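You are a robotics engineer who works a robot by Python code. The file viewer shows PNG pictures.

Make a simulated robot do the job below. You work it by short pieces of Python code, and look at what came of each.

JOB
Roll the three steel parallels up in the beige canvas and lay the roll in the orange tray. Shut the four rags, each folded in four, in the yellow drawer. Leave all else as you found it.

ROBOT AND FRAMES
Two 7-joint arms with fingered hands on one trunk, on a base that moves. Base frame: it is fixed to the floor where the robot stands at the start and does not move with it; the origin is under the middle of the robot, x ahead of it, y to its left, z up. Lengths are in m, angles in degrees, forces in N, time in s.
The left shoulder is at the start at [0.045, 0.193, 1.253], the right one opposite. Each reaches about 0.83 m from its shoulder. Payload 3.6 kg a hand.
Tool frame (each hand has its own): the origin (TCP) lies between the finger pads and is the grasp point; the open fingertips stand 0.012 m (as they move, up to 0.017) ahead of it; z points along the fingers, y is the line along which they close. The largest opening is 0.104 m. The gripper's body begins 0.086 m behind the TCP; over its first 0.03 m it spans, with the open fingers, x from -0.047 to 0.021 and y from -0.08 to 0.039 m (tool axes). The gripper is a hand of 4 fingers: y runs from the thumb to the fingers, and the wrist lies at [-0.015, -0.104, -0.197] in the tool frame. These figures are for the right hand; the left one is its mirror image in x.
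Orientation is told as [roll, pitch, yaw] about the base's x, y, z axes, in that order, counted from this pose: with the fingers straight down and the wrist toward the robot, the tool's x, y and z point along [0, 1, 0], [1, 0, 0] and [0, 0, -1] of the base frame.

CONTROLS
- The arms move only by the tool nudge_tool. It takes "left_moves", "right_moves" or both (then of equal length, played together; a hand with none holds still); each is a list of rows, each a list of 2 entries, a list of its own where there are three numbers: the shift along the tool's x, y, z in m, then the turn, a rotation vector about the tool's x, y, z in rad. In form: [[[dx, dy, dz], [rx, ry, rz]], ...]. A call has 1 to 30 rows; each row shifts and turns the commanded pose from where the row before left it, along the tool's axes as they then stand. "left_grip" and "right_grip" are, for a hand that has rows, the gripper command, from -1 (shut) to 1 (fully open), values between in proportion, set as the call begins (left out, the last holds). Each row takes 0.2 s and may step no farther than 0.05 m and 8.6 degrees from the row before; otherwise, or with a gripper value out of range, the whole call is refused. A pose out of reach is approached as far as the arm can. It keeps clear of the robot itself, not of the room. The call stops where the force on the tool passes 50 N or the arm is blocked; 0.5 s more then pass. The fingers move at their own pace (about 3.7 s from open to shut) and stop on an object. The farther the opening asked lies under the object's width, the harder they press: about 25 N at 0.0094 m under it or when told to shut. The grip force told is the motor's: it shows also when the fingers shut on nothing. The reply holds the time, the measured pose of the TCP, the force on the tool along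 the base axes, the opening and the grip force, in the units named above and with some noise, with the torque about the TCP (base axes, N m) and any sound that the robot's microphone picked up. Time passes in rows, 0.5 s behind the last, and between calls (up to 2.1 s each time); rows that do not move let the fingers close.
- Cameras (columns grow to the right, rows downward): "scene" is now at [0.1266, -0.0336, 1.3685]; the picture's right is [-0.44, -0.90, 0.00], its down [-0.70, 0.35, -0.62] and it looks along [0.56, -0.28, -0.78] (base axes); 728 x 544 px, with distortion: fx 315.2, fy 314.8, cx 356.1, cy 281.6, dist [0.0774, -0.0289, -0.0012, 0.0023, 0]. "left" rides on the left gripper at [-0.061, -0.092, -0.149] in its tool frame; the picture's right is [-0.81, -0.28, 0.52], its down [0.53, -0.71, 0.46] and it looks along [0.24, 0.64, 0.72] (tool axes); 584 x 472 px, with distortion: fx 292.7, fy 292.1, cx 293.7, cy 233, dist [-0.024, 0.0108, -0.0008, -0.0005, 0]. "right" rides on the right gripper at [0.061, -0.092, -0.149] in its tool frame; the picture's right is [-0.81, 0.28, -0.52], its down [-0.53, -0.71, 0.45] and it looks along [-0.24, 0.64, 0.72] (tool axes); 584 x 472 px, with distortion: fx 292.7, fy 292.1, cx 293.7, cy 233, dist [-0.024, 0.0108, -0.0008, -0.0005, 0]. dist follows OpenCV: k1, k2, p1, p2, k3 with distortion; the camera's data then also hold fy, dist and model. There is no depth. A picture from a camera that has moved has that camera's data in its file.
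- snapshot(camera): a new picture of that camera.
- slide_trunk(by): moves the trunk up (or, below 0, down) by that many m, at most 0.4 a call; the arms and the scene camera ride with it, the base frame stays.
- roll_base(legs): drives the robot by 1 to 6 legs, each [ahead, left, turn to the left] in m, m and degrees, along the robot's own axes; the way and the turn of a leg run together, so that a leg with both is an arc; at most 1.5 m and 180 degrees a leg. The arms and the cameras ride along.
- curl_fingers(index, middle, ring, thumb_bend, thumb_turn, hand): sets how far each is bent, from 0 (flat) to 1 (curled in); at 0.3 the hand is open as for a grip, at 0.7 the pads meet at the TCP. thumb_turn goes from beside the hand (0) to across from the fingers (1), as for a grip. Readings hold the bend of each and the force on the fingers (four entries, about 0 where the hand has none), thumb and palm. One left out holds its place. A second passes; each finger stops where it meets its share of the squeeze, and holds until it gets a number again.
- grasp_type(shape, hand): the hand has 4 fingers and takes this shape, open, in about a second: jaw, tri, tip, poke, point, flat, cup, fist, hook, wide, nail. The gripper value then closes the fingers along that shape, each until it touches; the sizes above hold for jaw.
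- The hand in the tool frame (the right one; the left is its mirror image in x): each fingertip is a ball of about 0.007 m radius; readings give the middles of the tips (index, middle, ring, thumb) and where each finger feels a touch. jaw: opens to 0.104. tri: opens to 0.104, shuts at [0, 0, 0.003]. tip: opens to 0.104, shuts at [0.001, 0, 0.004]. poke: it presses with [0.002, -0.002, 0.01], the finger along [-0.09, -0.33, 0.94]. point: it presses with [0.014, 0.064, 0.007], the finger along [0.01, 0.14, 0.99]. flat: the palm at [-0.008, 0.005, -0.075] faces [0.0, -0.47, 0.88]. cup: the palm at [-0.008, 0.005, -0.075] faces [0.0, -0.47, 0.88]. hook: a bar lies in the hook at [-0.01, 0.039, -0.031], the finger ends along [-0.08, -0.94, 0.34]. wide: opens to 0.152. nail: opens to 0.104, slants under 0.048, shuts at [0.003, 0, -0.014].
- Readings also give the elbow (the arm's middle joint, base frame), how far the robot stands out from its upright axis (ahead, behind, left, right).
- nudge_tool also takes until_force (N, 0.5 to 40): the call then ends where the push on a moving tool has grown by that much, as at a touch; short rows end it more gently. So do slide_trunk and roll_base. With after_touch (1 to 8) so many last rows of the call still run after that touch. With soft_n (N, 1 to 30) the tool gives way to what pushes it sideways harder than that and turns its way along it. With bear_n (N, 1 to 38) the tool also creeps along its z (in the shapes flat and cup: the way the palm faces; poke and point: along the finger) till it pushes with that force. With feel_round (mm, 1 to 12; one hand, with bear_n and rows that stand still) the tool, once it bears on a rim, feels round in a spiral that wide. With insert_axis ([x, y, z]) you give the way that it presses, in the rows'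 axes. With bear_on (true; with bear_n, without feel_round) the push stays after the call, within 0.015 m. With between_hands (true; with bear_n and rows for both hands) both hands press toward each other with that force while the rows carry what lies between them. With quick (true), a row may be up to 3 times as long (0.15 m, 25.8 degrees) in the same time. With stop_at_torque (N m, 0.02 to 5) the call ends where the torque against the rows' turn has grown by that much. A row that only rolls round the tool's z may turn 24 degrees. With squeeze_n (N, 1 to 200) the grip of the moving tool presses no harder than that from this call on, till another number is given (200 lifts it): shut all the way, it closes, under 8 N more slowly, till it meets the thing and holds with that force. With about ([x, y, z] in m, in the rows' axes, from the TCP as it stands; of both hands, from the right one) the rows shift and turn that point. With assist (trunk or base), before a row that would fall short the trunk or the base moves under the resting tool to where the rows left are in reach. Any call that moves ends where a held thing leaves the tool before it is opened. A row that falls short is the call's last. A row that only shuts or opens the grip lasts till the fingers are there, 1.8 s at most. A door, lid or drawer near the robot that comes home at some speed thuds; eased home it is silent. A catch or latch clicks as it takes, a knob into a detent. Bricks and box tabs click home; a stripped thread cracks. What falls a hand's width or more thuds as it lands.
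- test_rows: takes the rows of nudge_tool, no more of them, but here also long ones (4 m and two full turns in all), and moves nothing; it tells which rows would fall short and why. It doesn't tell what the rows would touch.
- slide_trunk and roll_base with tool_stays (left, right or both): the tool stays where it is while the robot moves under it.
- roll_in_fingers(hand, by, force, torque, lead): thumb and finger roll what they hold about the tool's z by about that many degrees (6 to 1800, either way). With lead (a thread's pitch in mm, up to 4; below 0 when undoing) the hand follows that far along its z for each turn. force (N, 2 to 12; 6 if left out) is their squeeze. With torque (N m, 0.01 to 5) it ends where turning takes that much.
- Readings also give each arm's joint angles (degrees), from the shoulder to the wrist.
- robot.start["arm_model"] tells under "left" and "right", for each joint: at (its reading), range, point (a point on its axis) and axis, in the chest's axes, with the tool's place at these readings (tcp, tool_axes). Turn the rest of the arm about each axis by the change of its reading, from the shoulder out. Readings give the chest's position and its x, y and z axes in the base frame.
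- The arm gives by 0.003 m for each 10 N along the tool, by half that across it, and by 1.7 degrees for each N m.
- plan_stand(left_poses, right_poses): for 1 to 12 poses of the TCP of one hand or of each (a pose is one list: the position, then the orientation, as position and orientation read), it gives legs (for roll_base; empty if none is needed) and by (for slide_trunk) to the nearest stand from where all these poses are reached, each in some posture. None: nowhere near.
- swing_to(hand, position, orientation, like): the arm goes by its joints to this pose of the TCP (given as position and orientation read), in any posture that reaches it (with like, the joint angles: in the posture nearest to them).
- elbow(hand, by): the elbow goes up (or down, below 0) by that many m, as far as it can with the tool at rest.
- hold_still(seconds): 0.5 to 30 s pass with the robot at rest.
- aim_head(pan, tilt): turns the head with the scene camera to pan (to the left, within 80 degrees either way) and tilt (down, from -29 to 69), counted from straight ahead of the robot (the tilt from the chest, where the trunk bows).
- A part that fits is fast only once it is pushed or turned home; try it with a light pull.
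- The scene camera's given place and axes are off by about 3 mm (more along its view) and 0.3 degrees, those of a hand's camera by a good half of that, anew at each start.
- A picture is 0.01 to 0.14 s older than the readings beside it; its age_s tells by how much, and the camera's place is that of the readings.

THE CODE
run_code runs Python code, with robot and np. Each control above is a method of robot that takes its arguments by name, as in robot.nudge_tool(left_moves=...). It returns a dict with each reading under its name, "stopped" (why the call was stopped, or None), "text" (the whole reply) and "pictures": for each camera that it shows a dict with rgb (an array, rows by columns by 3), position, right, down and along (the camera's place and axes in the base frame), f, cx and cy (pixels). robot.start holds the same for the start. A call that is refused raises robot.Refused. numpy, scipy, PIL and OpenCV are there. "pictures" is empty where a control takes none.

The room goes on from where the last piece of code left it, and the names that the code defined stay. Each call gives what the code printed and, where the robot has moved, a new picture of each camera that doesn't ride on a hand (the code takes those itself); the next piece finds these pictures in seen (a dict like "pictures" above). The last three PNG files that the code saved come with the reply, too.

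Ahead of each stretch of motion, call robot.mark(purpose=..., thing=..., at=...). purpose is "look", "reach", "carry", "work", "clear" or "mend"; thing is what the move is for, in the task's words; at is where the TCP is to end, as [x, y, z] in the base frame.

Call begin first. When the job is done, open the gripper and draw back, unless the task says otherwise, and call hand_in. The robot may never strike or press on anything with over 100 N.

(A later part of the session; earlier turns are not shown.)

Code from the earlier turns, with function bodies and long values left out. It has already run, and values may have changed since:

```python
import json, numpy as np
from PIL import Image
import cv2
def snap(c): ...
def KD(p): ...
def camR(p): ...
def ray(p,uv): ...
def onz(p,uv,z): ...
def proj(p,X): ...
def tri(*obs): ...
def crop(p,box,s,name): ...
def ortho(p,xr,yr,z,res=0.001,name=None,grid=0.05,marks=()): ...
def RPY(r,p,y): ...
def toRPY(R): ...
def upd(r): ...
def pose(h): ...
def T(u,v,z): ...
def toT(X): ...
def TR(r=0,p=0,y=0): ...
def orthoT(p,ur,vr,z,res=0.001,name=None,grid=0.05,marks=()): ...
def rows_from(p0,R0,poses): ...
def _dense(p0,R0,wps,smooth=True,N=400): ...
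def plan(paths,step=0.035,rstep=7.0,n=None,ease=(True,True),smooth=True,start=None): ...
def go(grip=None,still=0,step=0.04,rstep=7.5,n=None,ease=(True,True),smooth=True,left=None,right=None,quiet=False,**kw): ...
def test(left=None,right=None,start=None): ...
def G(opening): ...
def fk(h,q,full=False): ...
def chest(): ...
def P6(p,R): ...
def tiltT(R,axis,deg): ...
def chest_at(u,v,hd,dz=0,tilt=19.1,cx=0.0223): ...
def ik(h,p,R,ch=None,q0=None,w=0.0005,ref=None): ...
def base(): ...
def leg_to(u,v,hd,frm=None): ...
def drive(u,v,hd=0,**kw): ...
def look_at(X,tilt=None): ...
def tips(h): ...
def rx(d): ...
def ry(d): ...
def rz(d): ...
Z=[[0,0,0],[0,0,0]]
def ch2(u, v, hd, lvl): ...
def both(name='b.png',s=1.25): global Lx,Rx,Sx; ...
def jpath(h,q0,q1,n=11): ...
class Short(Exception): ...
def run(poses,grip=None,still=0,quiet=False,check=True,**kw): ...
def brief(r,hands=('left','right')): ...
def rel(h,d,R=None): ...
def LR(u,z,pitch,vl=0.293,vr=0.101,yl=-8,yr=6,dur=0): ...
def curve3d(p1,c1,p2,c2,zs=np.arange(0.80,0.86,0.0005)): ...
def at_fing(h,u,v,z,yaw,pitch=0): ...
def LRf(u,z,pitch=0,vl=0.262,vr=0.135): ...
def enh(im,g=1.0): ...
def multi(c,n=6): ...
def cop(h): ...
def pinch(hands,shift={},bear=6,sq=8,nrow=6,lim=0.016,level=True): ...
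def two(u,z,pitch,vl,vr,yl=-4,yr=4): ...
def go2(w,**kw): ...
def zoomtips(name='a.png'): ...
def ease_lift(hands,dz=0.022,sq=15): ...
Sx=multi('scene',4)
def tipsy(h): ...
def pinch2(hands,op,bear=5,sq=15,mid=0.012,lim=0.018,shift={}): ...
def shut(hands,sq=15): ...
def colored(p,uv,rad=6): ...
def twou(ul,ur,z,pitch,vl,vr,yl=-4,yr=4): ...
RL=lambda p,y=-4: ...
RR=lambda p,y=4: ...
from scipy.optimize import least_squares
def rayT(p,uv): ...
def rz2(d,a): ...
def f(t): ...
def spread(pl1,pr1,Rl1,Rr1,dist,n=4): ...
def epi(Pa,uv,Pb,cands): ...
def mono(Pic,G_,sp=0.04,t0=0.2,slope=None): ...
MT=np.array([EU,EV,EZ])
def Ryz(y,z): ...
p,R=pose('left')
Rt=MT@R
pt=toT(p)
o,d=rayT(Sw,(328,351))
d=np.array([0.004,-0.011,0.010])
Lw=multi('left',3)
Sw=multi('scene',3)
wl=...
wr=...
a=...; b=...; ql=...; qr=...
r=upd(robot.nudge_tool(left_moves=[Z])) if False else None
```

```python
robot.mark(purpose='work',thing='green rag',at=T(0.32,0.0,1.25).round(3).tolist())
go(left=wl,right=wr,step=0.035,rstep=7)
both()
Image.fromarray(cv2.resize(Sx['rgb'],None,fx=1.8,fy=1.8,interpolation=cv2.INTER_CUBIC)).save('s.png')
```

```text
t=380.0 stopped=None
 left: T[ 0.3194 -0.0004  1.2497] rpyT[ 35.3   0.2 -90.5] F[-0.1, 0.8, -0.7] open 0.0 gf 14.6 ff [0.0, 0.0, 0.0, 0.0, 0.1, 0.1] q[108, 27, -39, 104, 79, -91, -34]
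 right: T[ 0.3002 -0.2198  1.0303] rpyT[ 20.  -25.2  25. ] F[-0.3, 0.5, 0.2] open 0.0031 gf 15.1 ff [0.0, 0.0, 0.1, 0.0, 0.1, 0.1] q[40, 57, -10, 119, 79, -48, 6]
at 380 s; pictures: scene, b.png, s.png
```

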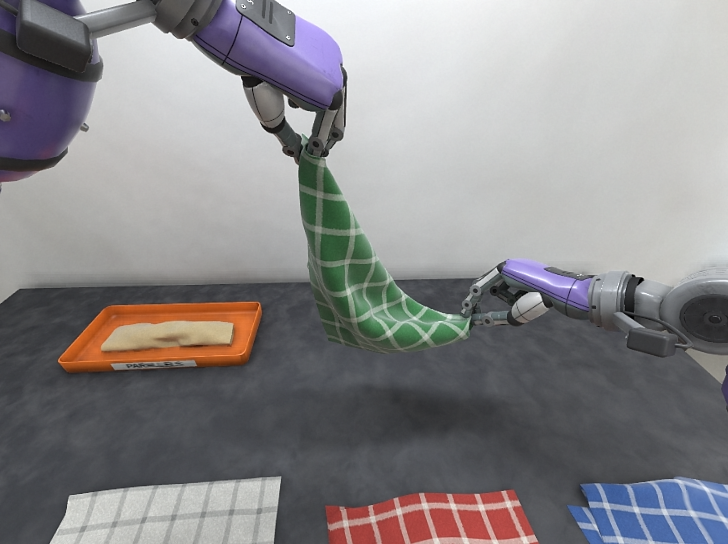

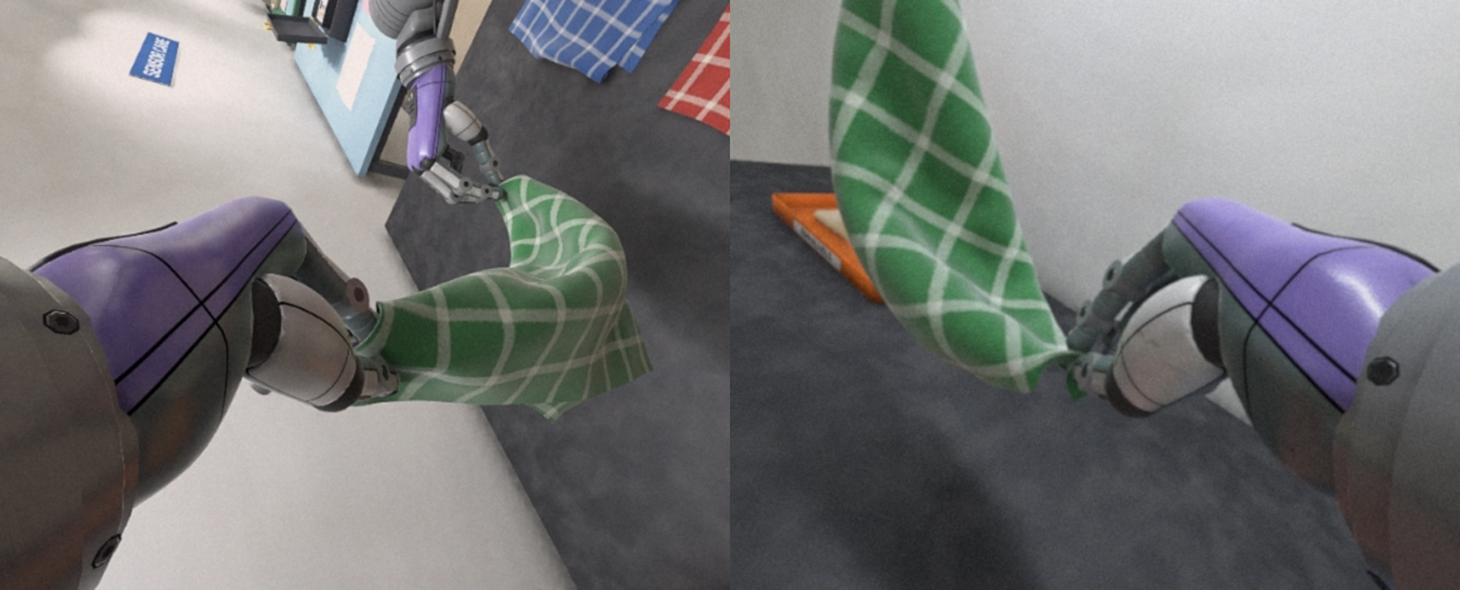

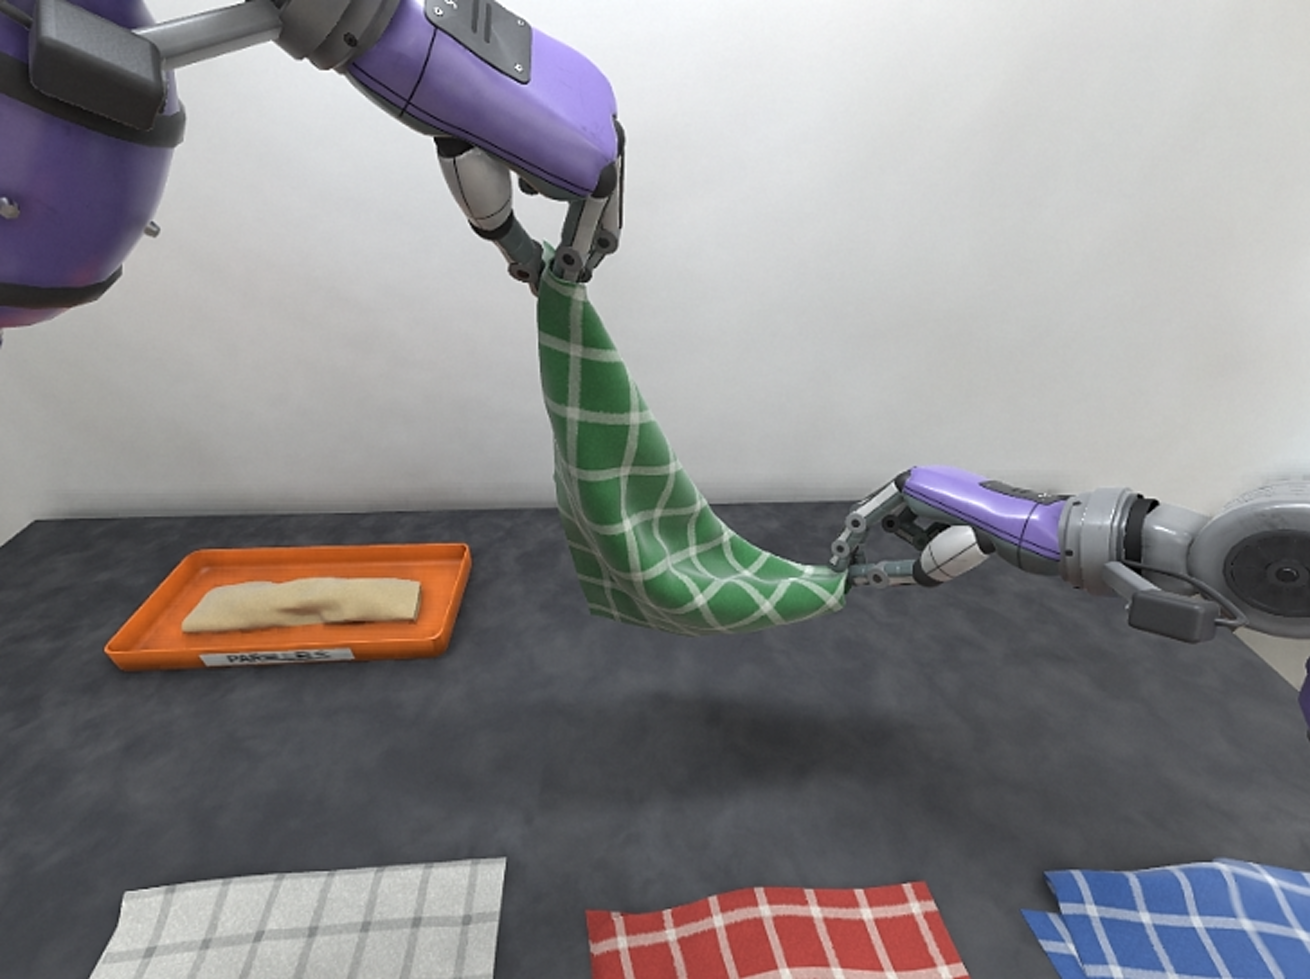

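```python
robot.mark(purpose='clear',thing='green rag',at=T(0.30,-0.22,1.02).round(3).tolist())
go(right=[(T(0.295,-0.215,1.02),TR(0,0,10)@rx(-8)@ry(55))],left=[(T(0.32,-0.02,1.26),TR(0,0,-90)@ry(55))],grip={'right':G(0.035)},rstep=6,still=5)
look_at(T(0.32,-0.04,1.04))
both()
Lw=multi('left',4); Rw=multi('right',4); Sw=multi('scene',4)
crop(Sw,(270,130,450,420),4,'s.png')
```

```text
t=383.0 stopped=None
 left: T[ 0.3204 -0.0194  1.2602] rpyT[ 54.7  -0.1 -90.1] F[-0.5, 0.6, -0.8] open 0.0 gf 15.0 ff [0.1, 0.1, 0.0, 0.0, 0.1, 0.0] q[104, 29, -41, 118, 63, -83, -34]
 right: T[ 0.295  -0.2155  1.0201] rpyT[54.8 -7.8 10.4] F[-0.1, 0.6, 0.4] open 0.0365 gf 0.1 ff [0.0, 0.0, 0.1, 0.0, 0.1, 0.0] q[40, 52, -8, 106, 100, -54, 16]
head [-0.8, 36.4]
at 386 s; pictures: scene, b.png, s.png
```

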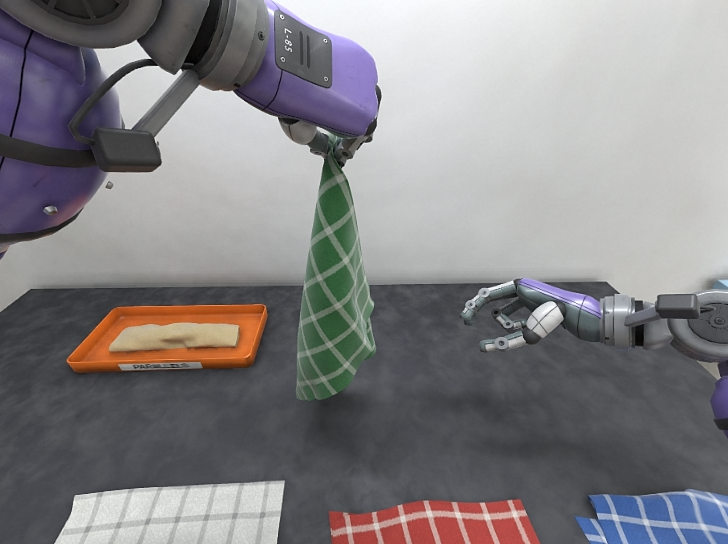

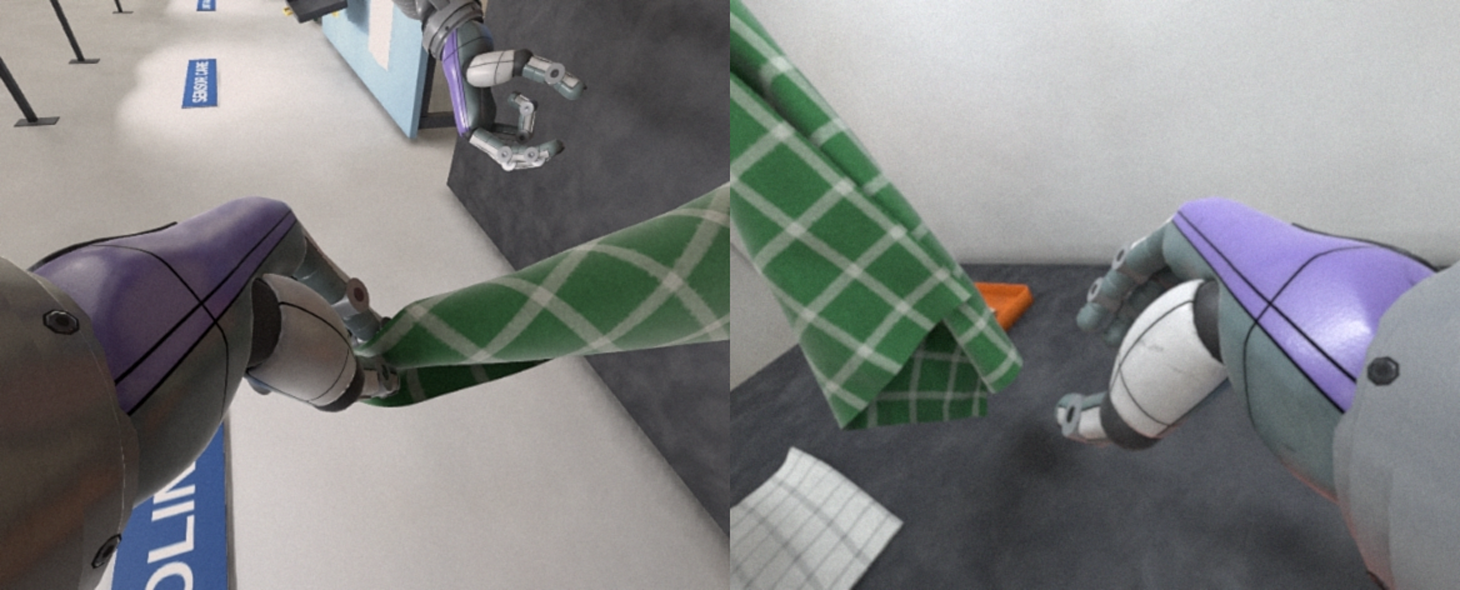

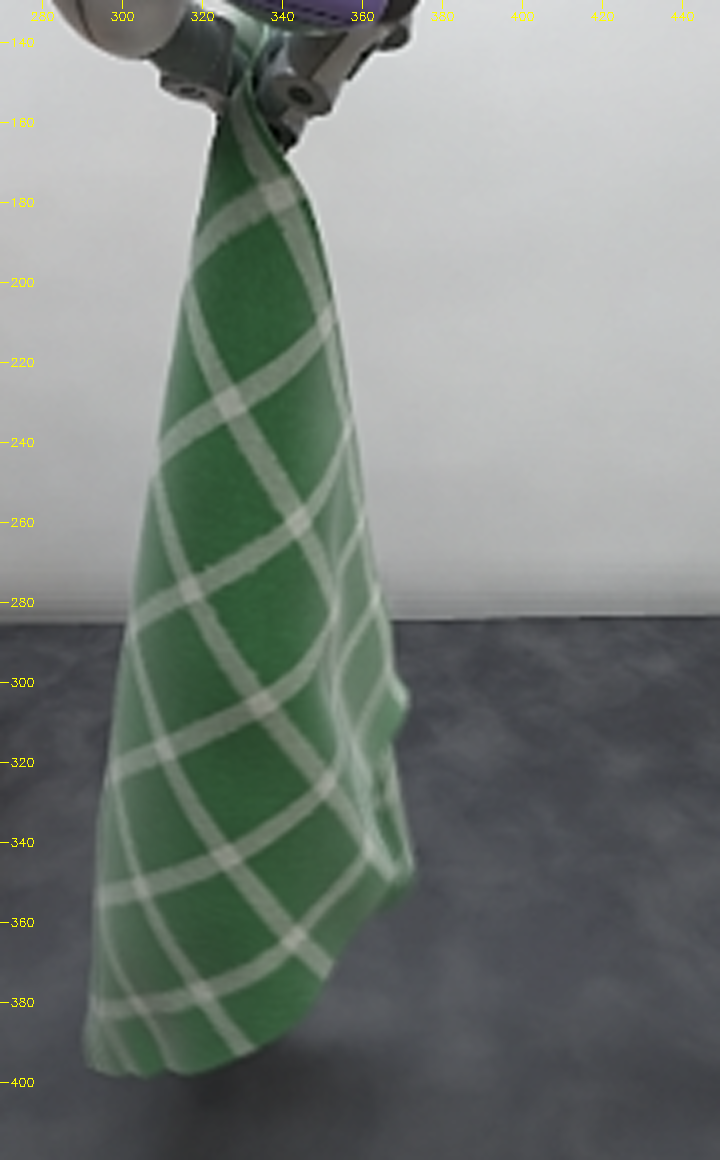

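```python
Rw=multi('right',8); Sw=multi('scene',8)
crop(Rw,(0,20,260,360),4,'a.png'); crop(Sw,(335,230,395,380),8,'s.png')
```

```text
at 389 s; pictures: a.png, s.png
```

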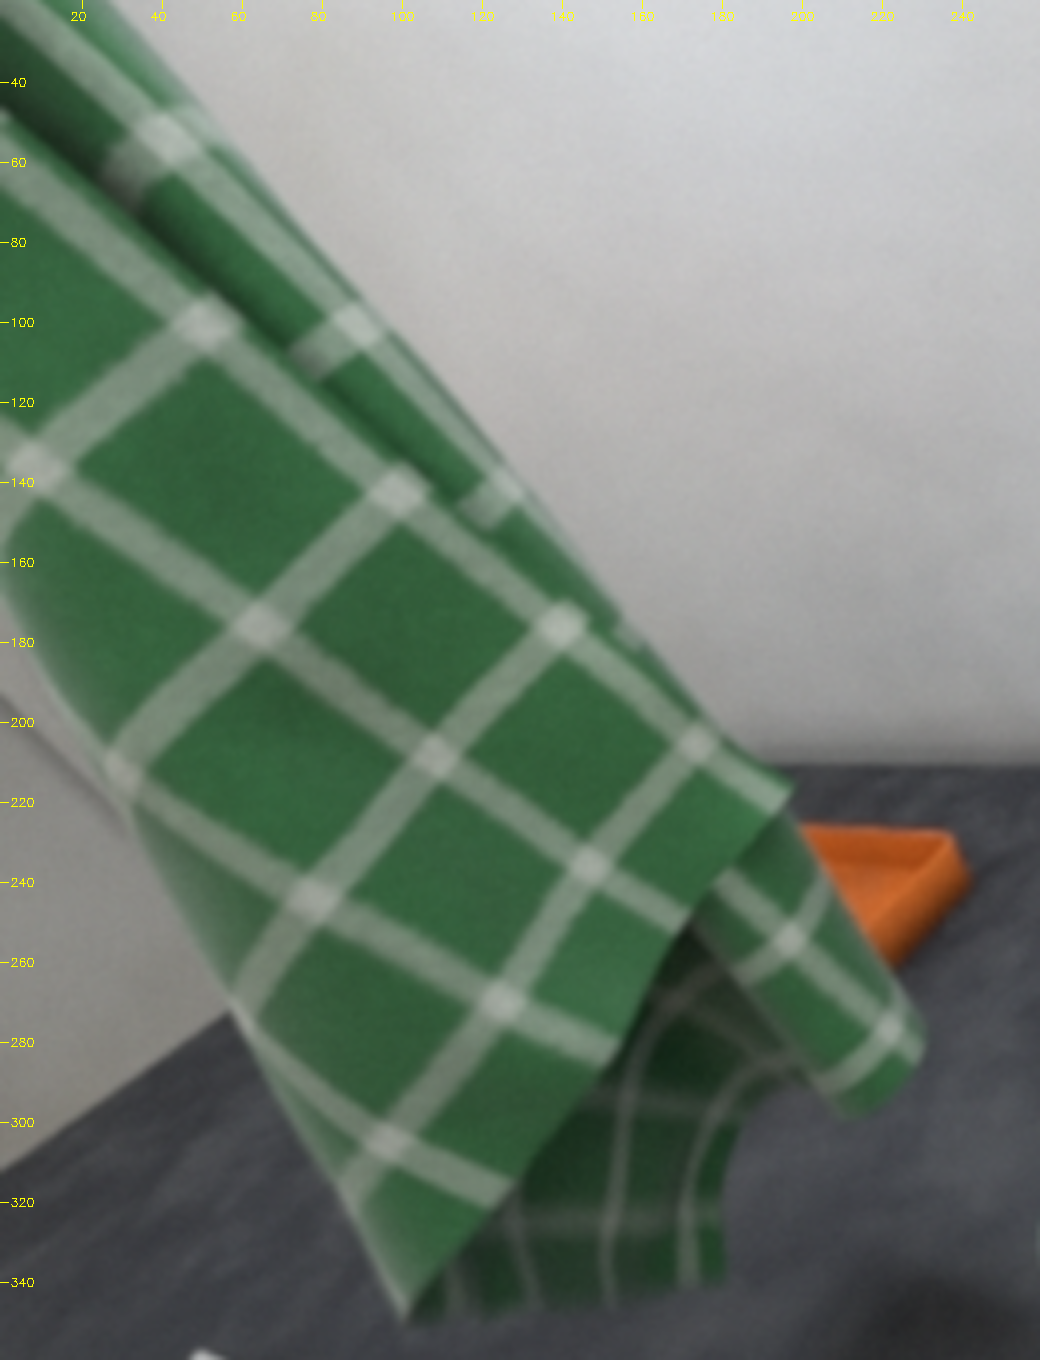

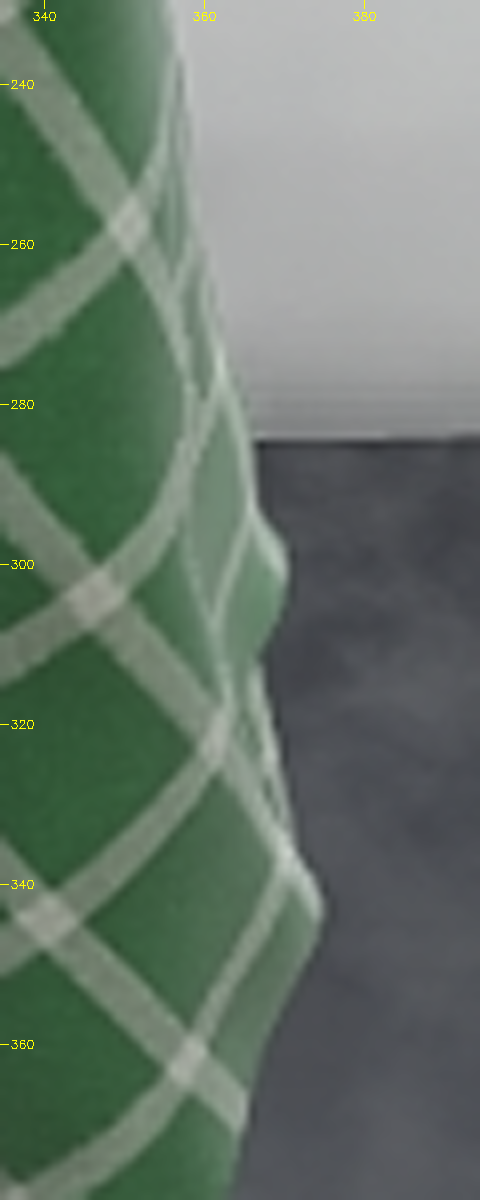

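```python
Rw=multi('right',6); Sw=multi('scene',6)
a=crop(Rw,(0,60,260,360),3.2,None); b=crop(Sw,(335,240,395,360),8,None); Image.fromarray(np.hstack([a,b])).save('a.png')
```

```text
at 389 s; pictures: a.png
```

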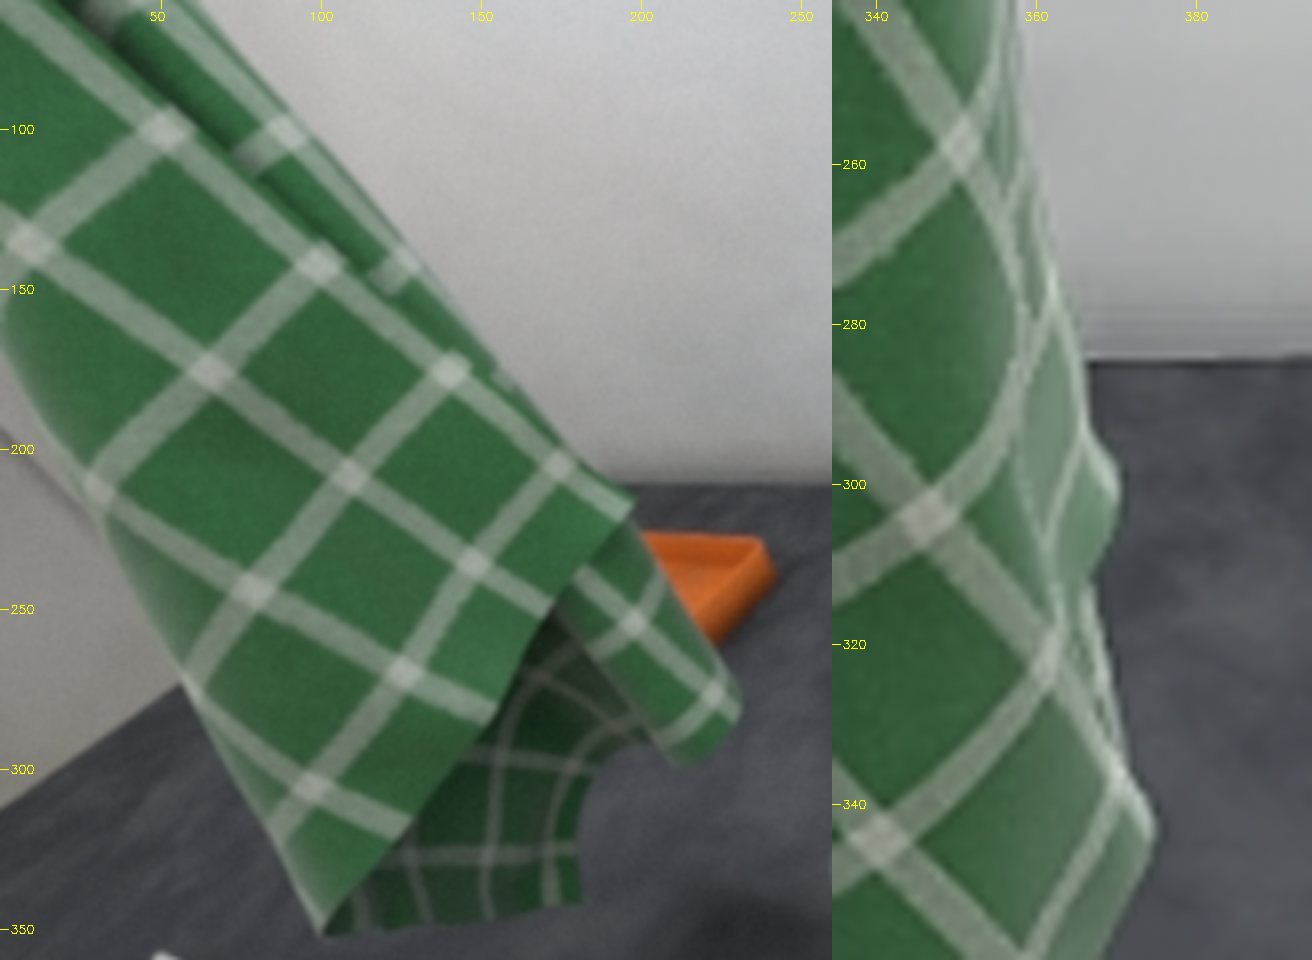

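```python
GR={(0,0):(174,205),(1,0):(140,175),(2,0):(99,142),(3,0):(51,100),(0,1):(147,236),(1,1):(108,208),(2,1):(64,175),(3,1):(8,136),(0,2):(125,270),(1,2):(78,244),(2,2):(29,212)}
c,P=mono(Rw,GR,sp=0.0405,t0=0.2); print(c)
for k in P: print(k,P[k].round(3),np.round(proj(Sw,T(*P[k])),1))
for n,(s,r_) in {'K3':((370.5,301),(198,216)),'00':((366,293),(174,205)),'01':((361,307),(147,236)),'10':((362,277),(140,175)),'03':((370,336),(96,305))}.items():
    o=tri((Sw,s),(Rw,r_)); print(n,toT(o[0]).round(4),o[1])
G2={(0,0):(222,276),(1,0):(197,254),(3,0):(131,141),(4,0):(88,100),(5,0):(41,54)}
rs=[rayT(Rw,q) for q in G2.values()]; ks=[k[0] for k in G2]
s=least_squares(lambda t:[np.linalg.norm(rs[i][0]+rs[i][1]*t[i]-rs[j][0]-rs[j][1]*t[j])-0.04*abs(ks[i]-ks[j]) for i,j in((0,1),(2,3),(3,4),(2,4))]+[0.3*((rs[1][0]+rs[1][1]*t[1]-rs[0][0]-rs[0][1]*t[0])[2]-0.039)],[0.27,0.25,0.23,0.22,0.21])
for (o,d),t in zip(rs,s.x): print((o+d*t).round(3),np.round(proj(Sw,T(*(o+d*t))),1))
```

```text
2.3887766406959713e-06
(0, 0) [ 0.346 -0.055  1.051] [365.2 289.8]
(1, 0) [ 0.337 -0.048  1.09 ] [361.  272.1]
(2, 0) [ 0.327 -0.039  1.128] [354.6 253. ]
(3, 0) [ 0.316 -0.038  1.167] [353.6 230.5]
(0, 1) [ 0.309 -0.047  1.04 ] [360.7 311.3]
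(1, 1) [ 0.299 -0.039  1.079] [355.3 294.8]
(2, 1) [ 0.289 -0.038  1.118] [354.2 276.1]
(3, 1) [ 0.278 -0.033  1.155] [349.8 255.2]
(0, 2) [ 0.272 -0.059  1.033] [370.3 333.4]
(1, 2) [ 0.261 -0.046  1.07 ] [361.  319.1]
(2, 2) [ 0.252 -0.049  1.108] [364.3 301.2]
K3 [ 0.3546 -0.0646  1.027 ] [0.0041, 0.0041]
00 [ 0.3439 -0.0565  1.0499] [0.0024, 0.0024]
01 [ 0.3109 -0.0479  1.043 ] [0.0031, 0.0031]
10 [ 0.3342 -0.0499  1.0881] [0.0034, 0.0034]
03 [ 0.2468 -0.0604  1.0363] [0.0127, 0.0127]
[ 0.336 -0.078  0.965] [378.3 333.9]
[ 0.328 -0.075  1.004] [377.7 320.3]
[ 0.076 -0.562  1.164] [-10000. -10000.]
[ 0.078 -0.579  1.128] [-10000. -10000.]
[ 0.08  -0.595  1.092] [-10000. -10000.]
at 389 s; pictures: none, as the robot has not moved
```

```python
RRn=TR(0,0,25)@ry(80); c=np.array([0.31,-0.03,1.26])+rz2(np.array([0.354,-0.064,1.028])-np.array([0.3204,-0.0194,1.2602]),-50)
print(c)
pre=T(*c)+RRn@np.array([0.018,-0.008,-0.055])
robot.mark(purpose='reach',thing='green rag',at=T(*c).round(3).tolist())
go(left=[(T(0.31,-0.03,1.26),TR(0,0,-140)@ry(55))],right=[(pre,RRn)],grip={'right':G(0.028)},rstep=4,still=5)
Rw=multi('right',4); Sw=multi('scene',4)
```

```text
[ 0.2974 -0.0844  1.0278]
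t=392.5 stopped=None
 left: T[ 0.3102 -0.0297  1.26  ] rpyT[  55.    -0.1 -139.5] F[-0.2, 1.0, -0.5] open 0.0 gf 15.2 ff [0.0, 0.0, 0.1, 0.0, 0.1, 0.0] q[100, 25, -30, 91, 107, -88, -92]
 right: T[ 0.3126 -0.1345  1.055 ] rpyT[80.2 -0.1 24.5] F[0.1, 0.7, 0.2] open 0.0284 gf 0.1 ff [0.0, 0.0, 0.0, 0.0, 0.1, 0.0] q[56, 35, -17, 85, 115, -69, 16]
at 393 s; pictures: scene
```

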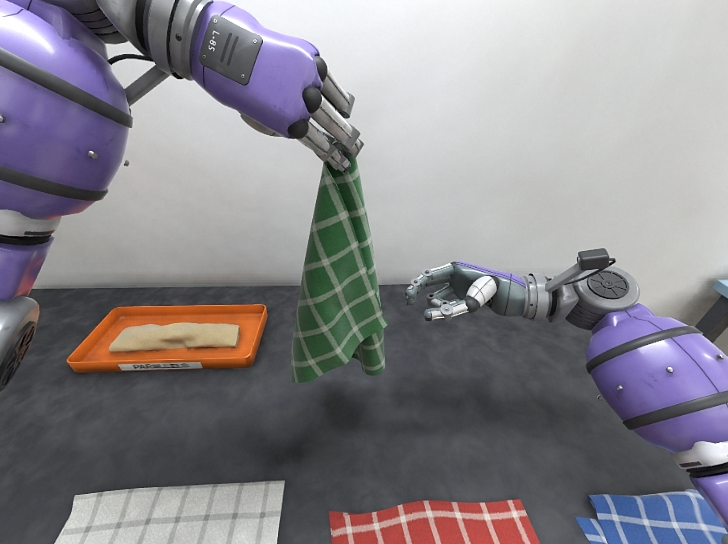

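```python
Rw=multi('right',6); Sw=multi('scene',6)
a=crop(Rw,(110,170,350,410),3.5,None); b=crop(Sw,(340,260,440,380),7,None); Image.fromarray(np.hstack([a,b])).save('a.png')
print(np.round(proj(Rw,T(*c)),0),np.round(proj(Sw,T(*c)),0))
```

```text
[275. 315.] [387. 323.]
at 393 s; pictures: a.png
```

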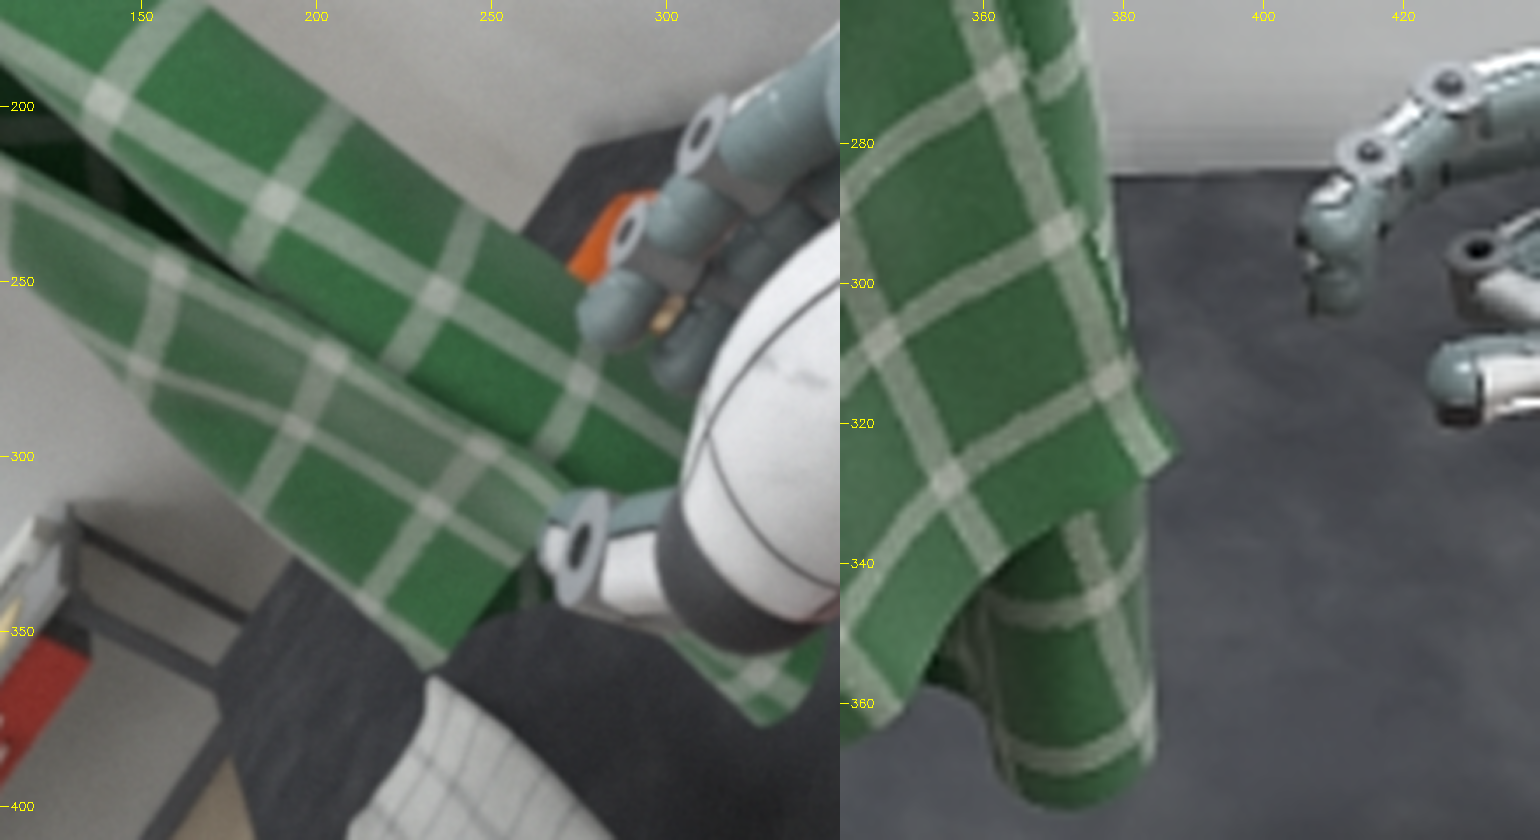

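```python
p,R=pose('right'); Rt=MT@R; pt=toT(p); Q={}
for n,(s,r_) in {'K3':((388,324),(274,314)),'00':((378,314),(248,298)),'01':((355,328),(233,315)),'10':((371,293),(204,272)),'11':((345,308),(195,292)),'20':((362,271),(158,247))}.items():
    o=tri((Sw,s),(Rw,r_)); Q[n]=toT(o[0]); print(n,Q[n].round(4),o[1],(Rt.T@(Q[n]-pt)).round(3))
uvs=[(139,199),(188,228),(235,255),(276,279)]; rs=[rayT(Rw,q) for q in uvs]
def f(t):
    P=[o+d*x for (o,d),x in zip(rs,t)]
    return [np.linalg.norm(P[i]-P[j])-0.04*(j-i) for i,j in((0,1),(1,2),(2,3),(0,3),(0,2),(1,3))]
s=least_squares(f,[0.2,0.21,0.22,0.23]); print(s.cost)
for (o,d),t in zip(rs,s.x): P=o+d*t; print(P.round(3),np.round(proj(Sw,T(*P)),1),(Rt.T@(P-pt)).round(3))
for s_ in [(377,346),(382,364),(372,268),(375,290)]: print(s_,epi(Sw,s_,Rw,uvs+[(326,362),(207,203),(245,232),(224,272),(264,298)]))
```

```text
K3 [ 0.2966 -0.0859  1.0286] [0.0016, 0.0016] [-0.017  0.006  0.055]
00 [ 0.2963 -0.0708  1.0485] [0.0016, 0.0016] [0.005 0.012 0.065]
01 [ 0.2785 -0.0382  1.0388] [0.0012, 0.0012] [0.001 0.009 0.103]
10 [ 0.2944 -0.0599  1.0878] [0.0015, 0.0015] [0.045 0.014 0.069]
11 [ 0.2773 -0.0253  1.0765] [0.0011, 0.0011] [0.041 0.013 0.109]
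20 [ 0.291  -0.0476  1.126 ] [0.0015, 0.0015] [0.085 0.017 0.075]
6.314052444099937e-08
[ 0.312 -0.06   1.159] [371.7 238. ] [0.114 0.031 0.049]
[ 0.315 -0.07   1.121] [378.6 262.9] [0.074 0.029 0.046]
[ 0.318 -0.077  1.081] [381.9 285.1] [0.034 0.029 0.045]
[ 0.322 -0.078  1.041] [381.  304.9] [-0.006  0.032  0.049]
(377, 346) [(0.0218, (326, 362), [0.296, -0.078, 0.966]), (0.043, (264, 298), [0.29, -0.065, 1.019])]
(382, 364) [(0.0056, (326, 362), [0.287, -0.079, 0.954]), (0.0684, (264, 298), [0.279, -0.068, 1.013])]
(372, 268) [(0.0066, (188, 228), [0.314, -0.062, 1.117]), (0.0108, (245, 232), [0.343, -0.065, 1.087])]
(375, 290) [(0.0048, (224, 272), [0.305, -0.067, 1.08]), (0.0056, (235, 255), [0.318, -0.067, 1.076])]
at 393 s; pictures: none, as the robot has not moved
```

```python
RRn=TR(0,0,6)@ry(80); tg=np.array([0.2775,-0.066,1.044]); gd=np.array([-0.42,0.91,0])
go(right=[(T(*(tg-0.04*gd)),RRn),(T(*tg),RRn)],step=0.012,rstep=5,still=1)
Rw=multi('right',3); Sw=multi('scene',3)
a=crop(Rw,(160,180,370,390),4,None); b=crop(Sw,(330,260,430,380),7,None); Image.fromarray(np.hstack([a,b])).save('a.png'); print([toT(t).round(3) for t in tips('right')])
```

```text
t=395.2 stopped=None
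 right: T[ 0.277  -0.0657  1.0441] rpyT[79.9 -0.1  6.2] F[0.1, 0.6, 0.4] open 0.0284 gf 0.0 ff [0.1, 0.0, 0.0, 0.0, 0.0, 0.0] q[41, 39, -22, 115, 87, -37, 45]
[array([ 0.297, -0.058,  1.052]), array([ 0.298, -0.062,  1.036]), array([ 0.277, -0.125,  1.029]), array([ 0.255, -0.067,  1.043])]
at 396 s; pictures: scene, a.png
```

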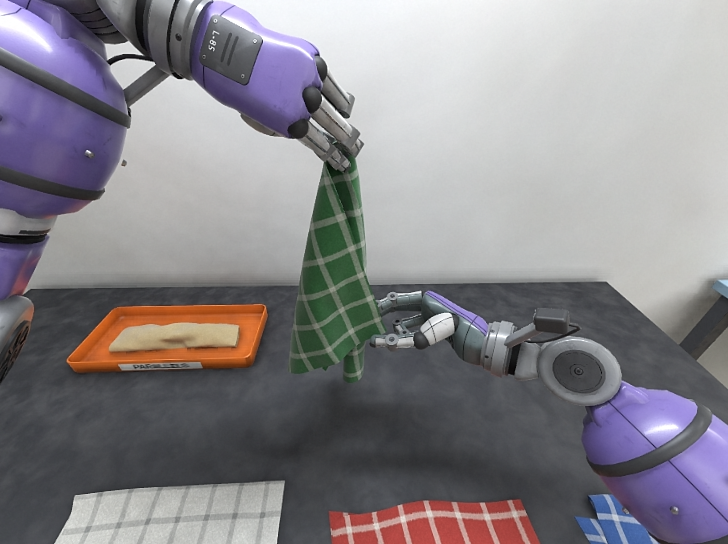

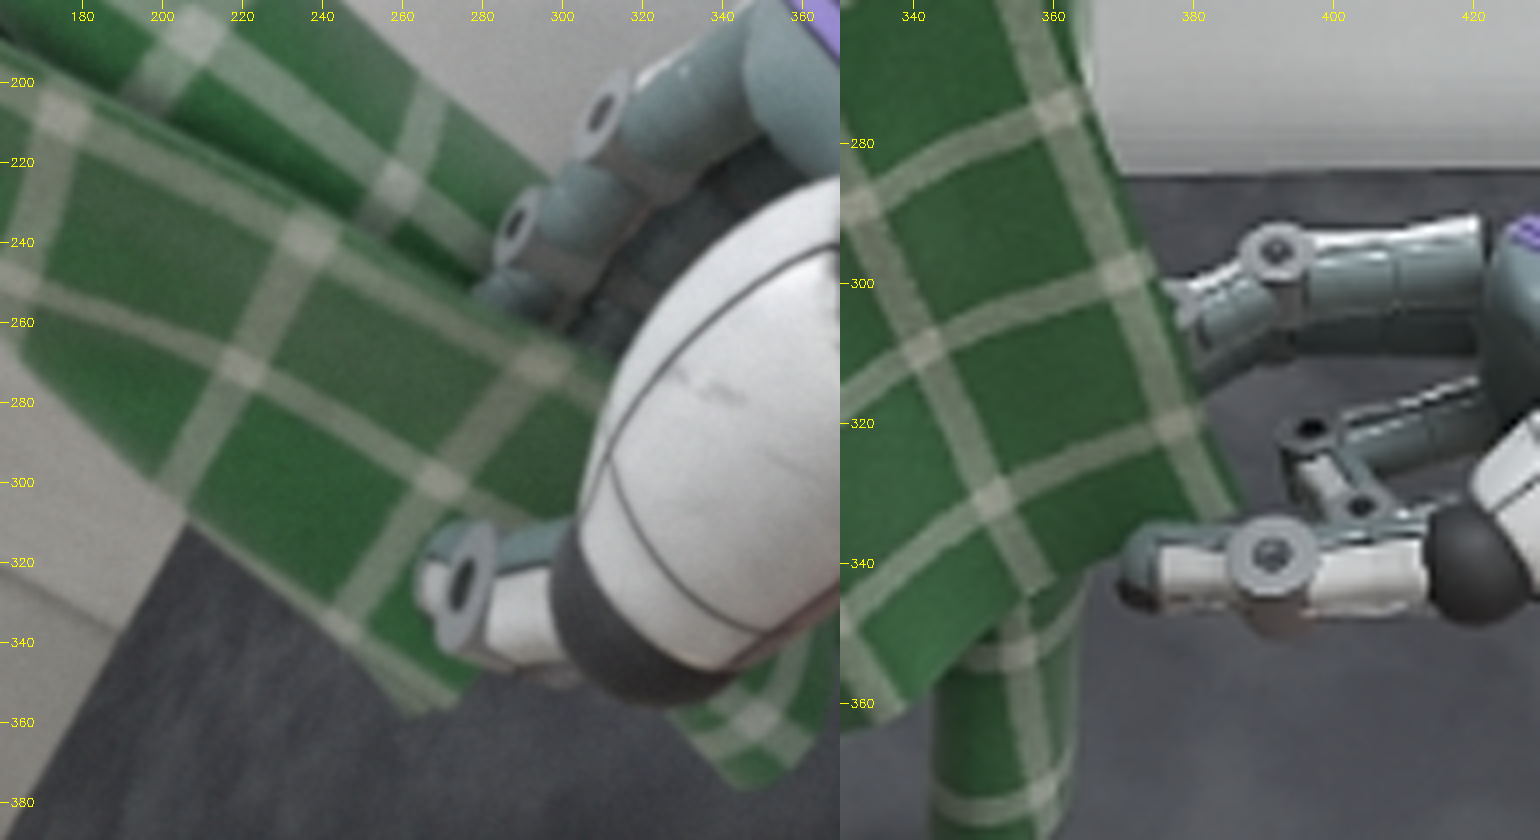

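```python
o=tri((Sw,(377.5,321)),(Rw,(294,271))); p,R=pose('right'); print((R.T@(o[0]-p)).round(3),o[1])
r=upd(robot.nudge_tool(right_moves=[[[0.0,0.002,0.001],[0,0,0]]]*2+[Z]*5,right_grip=-1,squeeze_n=15)); brief(r); print(tipsy('right'))
Rw=multi('right',3); Sw=multi('scene',3)
a=crop(Rw,(160,180,370,390),4,None); b=crop(Sw,(330,260,430,380),7,None); Image.fromarray(np.hstack([a,b])).save('a.png'); print(np.linalg.norm(pose('left')[0]-pose('right')[0]))
```

```text
[ 0.002  0.008 -0.005] [0.0026, 0.0026]
t=399.7 stopped=None
 left: T[ 0.3102 -0.0297  1.2599] rpyT[  55.    -0.1 -139.5] F[-0.5, 0.6, -0.6] open 0.0 gf 15.1 ff [0.0, 0.0, 0.0, 0.0, 0.1, 0.1] q[100, 25, -31, 91, 108, -87, -92]
 right: T[ 0.2807 -0.0633  1.0432] rpyT[79.9 -0.1  6.2] F[0.1, 0.6, 0.6] open 0.0 gf 14.9 ff [0.0, 0.0, 0.1, 0.1, 0.0, 0.0] q[42, 38, -23, 114, 87, -38, 44]
[[0.0023, 0.0037], [0.0027, 0.0051], [-0.0086, 0.0042]]
0.22125591517516555
at 400 s; pictures: scene, a.png
```

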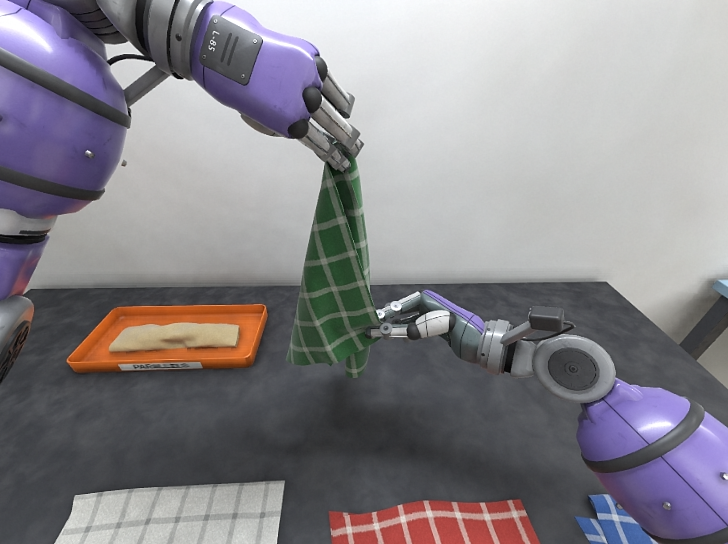

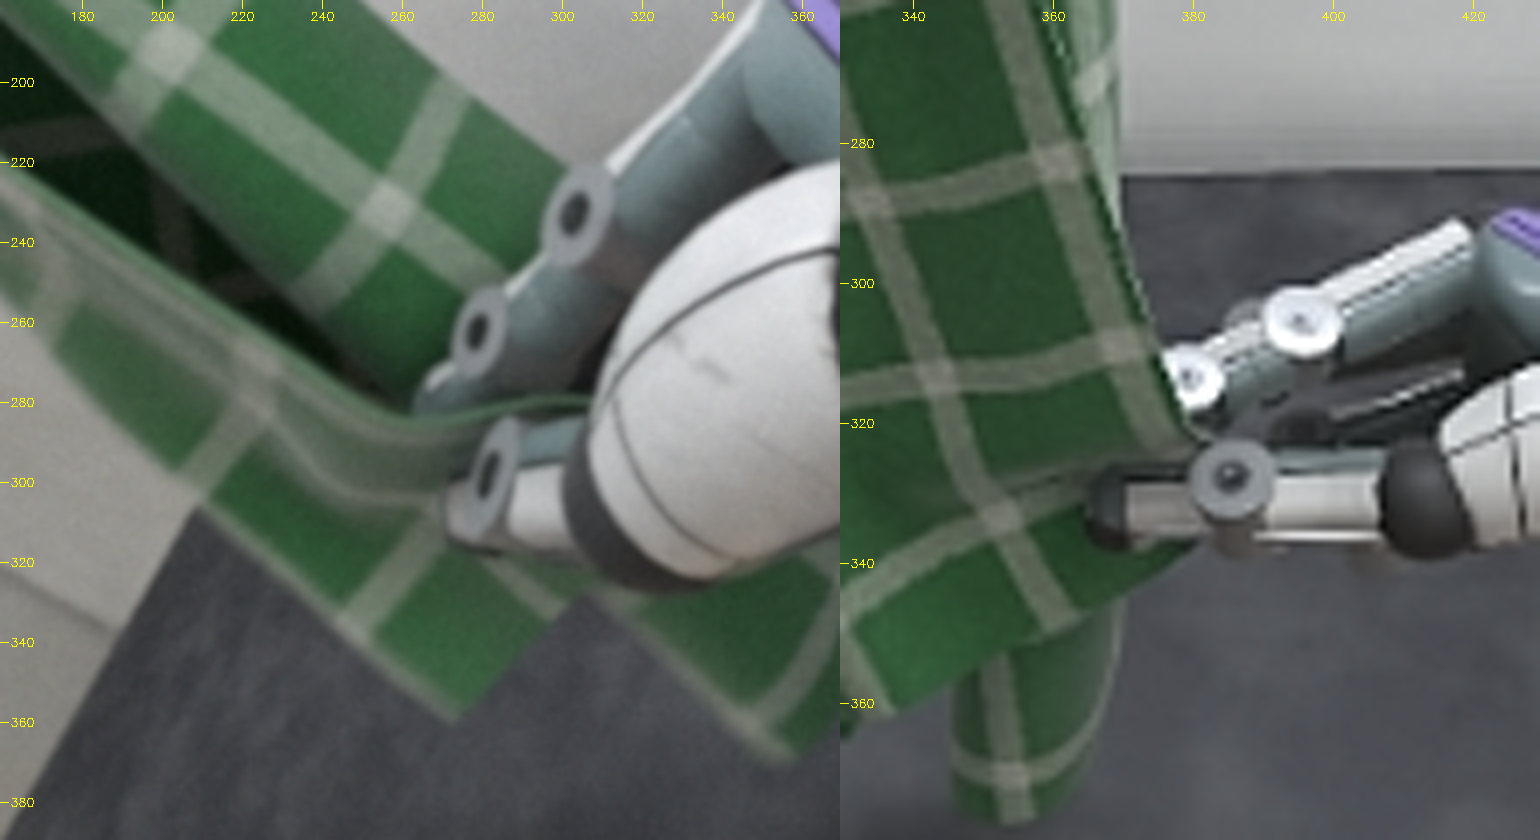

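```python
wl,wr=spread(T(0.32,0.086,1.13),T(0.32,-0.146,1.13),TR(0,0,-4)@rx(-22)@ry(6),TR(0,0,4)@rx(-22),0.212)
ql=qr=None
for (a,A),(b,B) in zip(wl,wr):
    il=ik('left',a,A,q0=ql); ir=ik('right',b,B,q0=qr); ql,qr=il[0],ir[0]; print(toT(a).round(3),toT(b).round(3),il[:3],ir[:3])
robot.mark(purpose='work',thing='green rag',at=T(0.32,-0.03,1.13).round(3).tolist())
go(left=wl,right=wr,rstep=6.5)
both()
Image.fromarray(cv2.resize(Sx['rgb'],None,fx=1.8,fy=1.8,interpolation=cv2.INTER_CUBIC)).save('s.png')
```

```text
[0.314 0.009 1.238] [ 0.289 -0.094  1.054] (array([ 87.,  35., -24., 111.,  91., -72., -59.]), 0.0, 0.0) (array([ 47.,  44., -21., 122.,  67., -49.,  57.]), 0.0, 0.0)
[0.317 0.042 1.209] [ 0.298 -0.119  1.072] (array([ 77.,  35., -19., 126.,  62., -74., -21.]), 0.0, 0.0) (array([ 58.,  46., -25., 128.,  53., -65.,  62.]), 0.0, 0.0)
[0.319 0.065 1.172] [ 0.309 -0.134  1.099] (array([ 74.,  30., -23., 134.,  34., -91.,  12.]), 0.0, 0.0) (array([ 72.,  43., -33., 131.,  42., -83.,  61.]), 0.0, 0.0)
[0.32  0.086 1.13 ] [ 0.32  -0.146  1.13 ] (array([  79.,   28.,  -35.,  131.,   20., -110.,   41.]), 0.0, 0.0) (array([ 86.,  38., -44., 131.,  32., -99.,  55.]), 0.0, 0.0)
t=405.2 stopped=None
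 left: T[0.3209 0.0863 1.1301] rpyT[  6.  -22.2  -4.1] F[-0.1, 0.2, -0.2] open 0.0 gf 15.1 ff [0.0, 0.0, 0.0, 0.1, 0.0, 0.1] q[80, 30, -37, 131, 21, -109, 43]
 right: T[ 0.3204 -0.1459  1.1297] rpyT[ -0.3 -21.9   3.8] F[-0.1, 0.6, 0.0] open 0.0 gf 14.8 ff [0.0, 0.0, 0.0, 0.1, 0.1, 0.0] q[88, 39, -46, 131, 32, -99, 56]
at 406 s; pictures: scene, b.png, s.png
```

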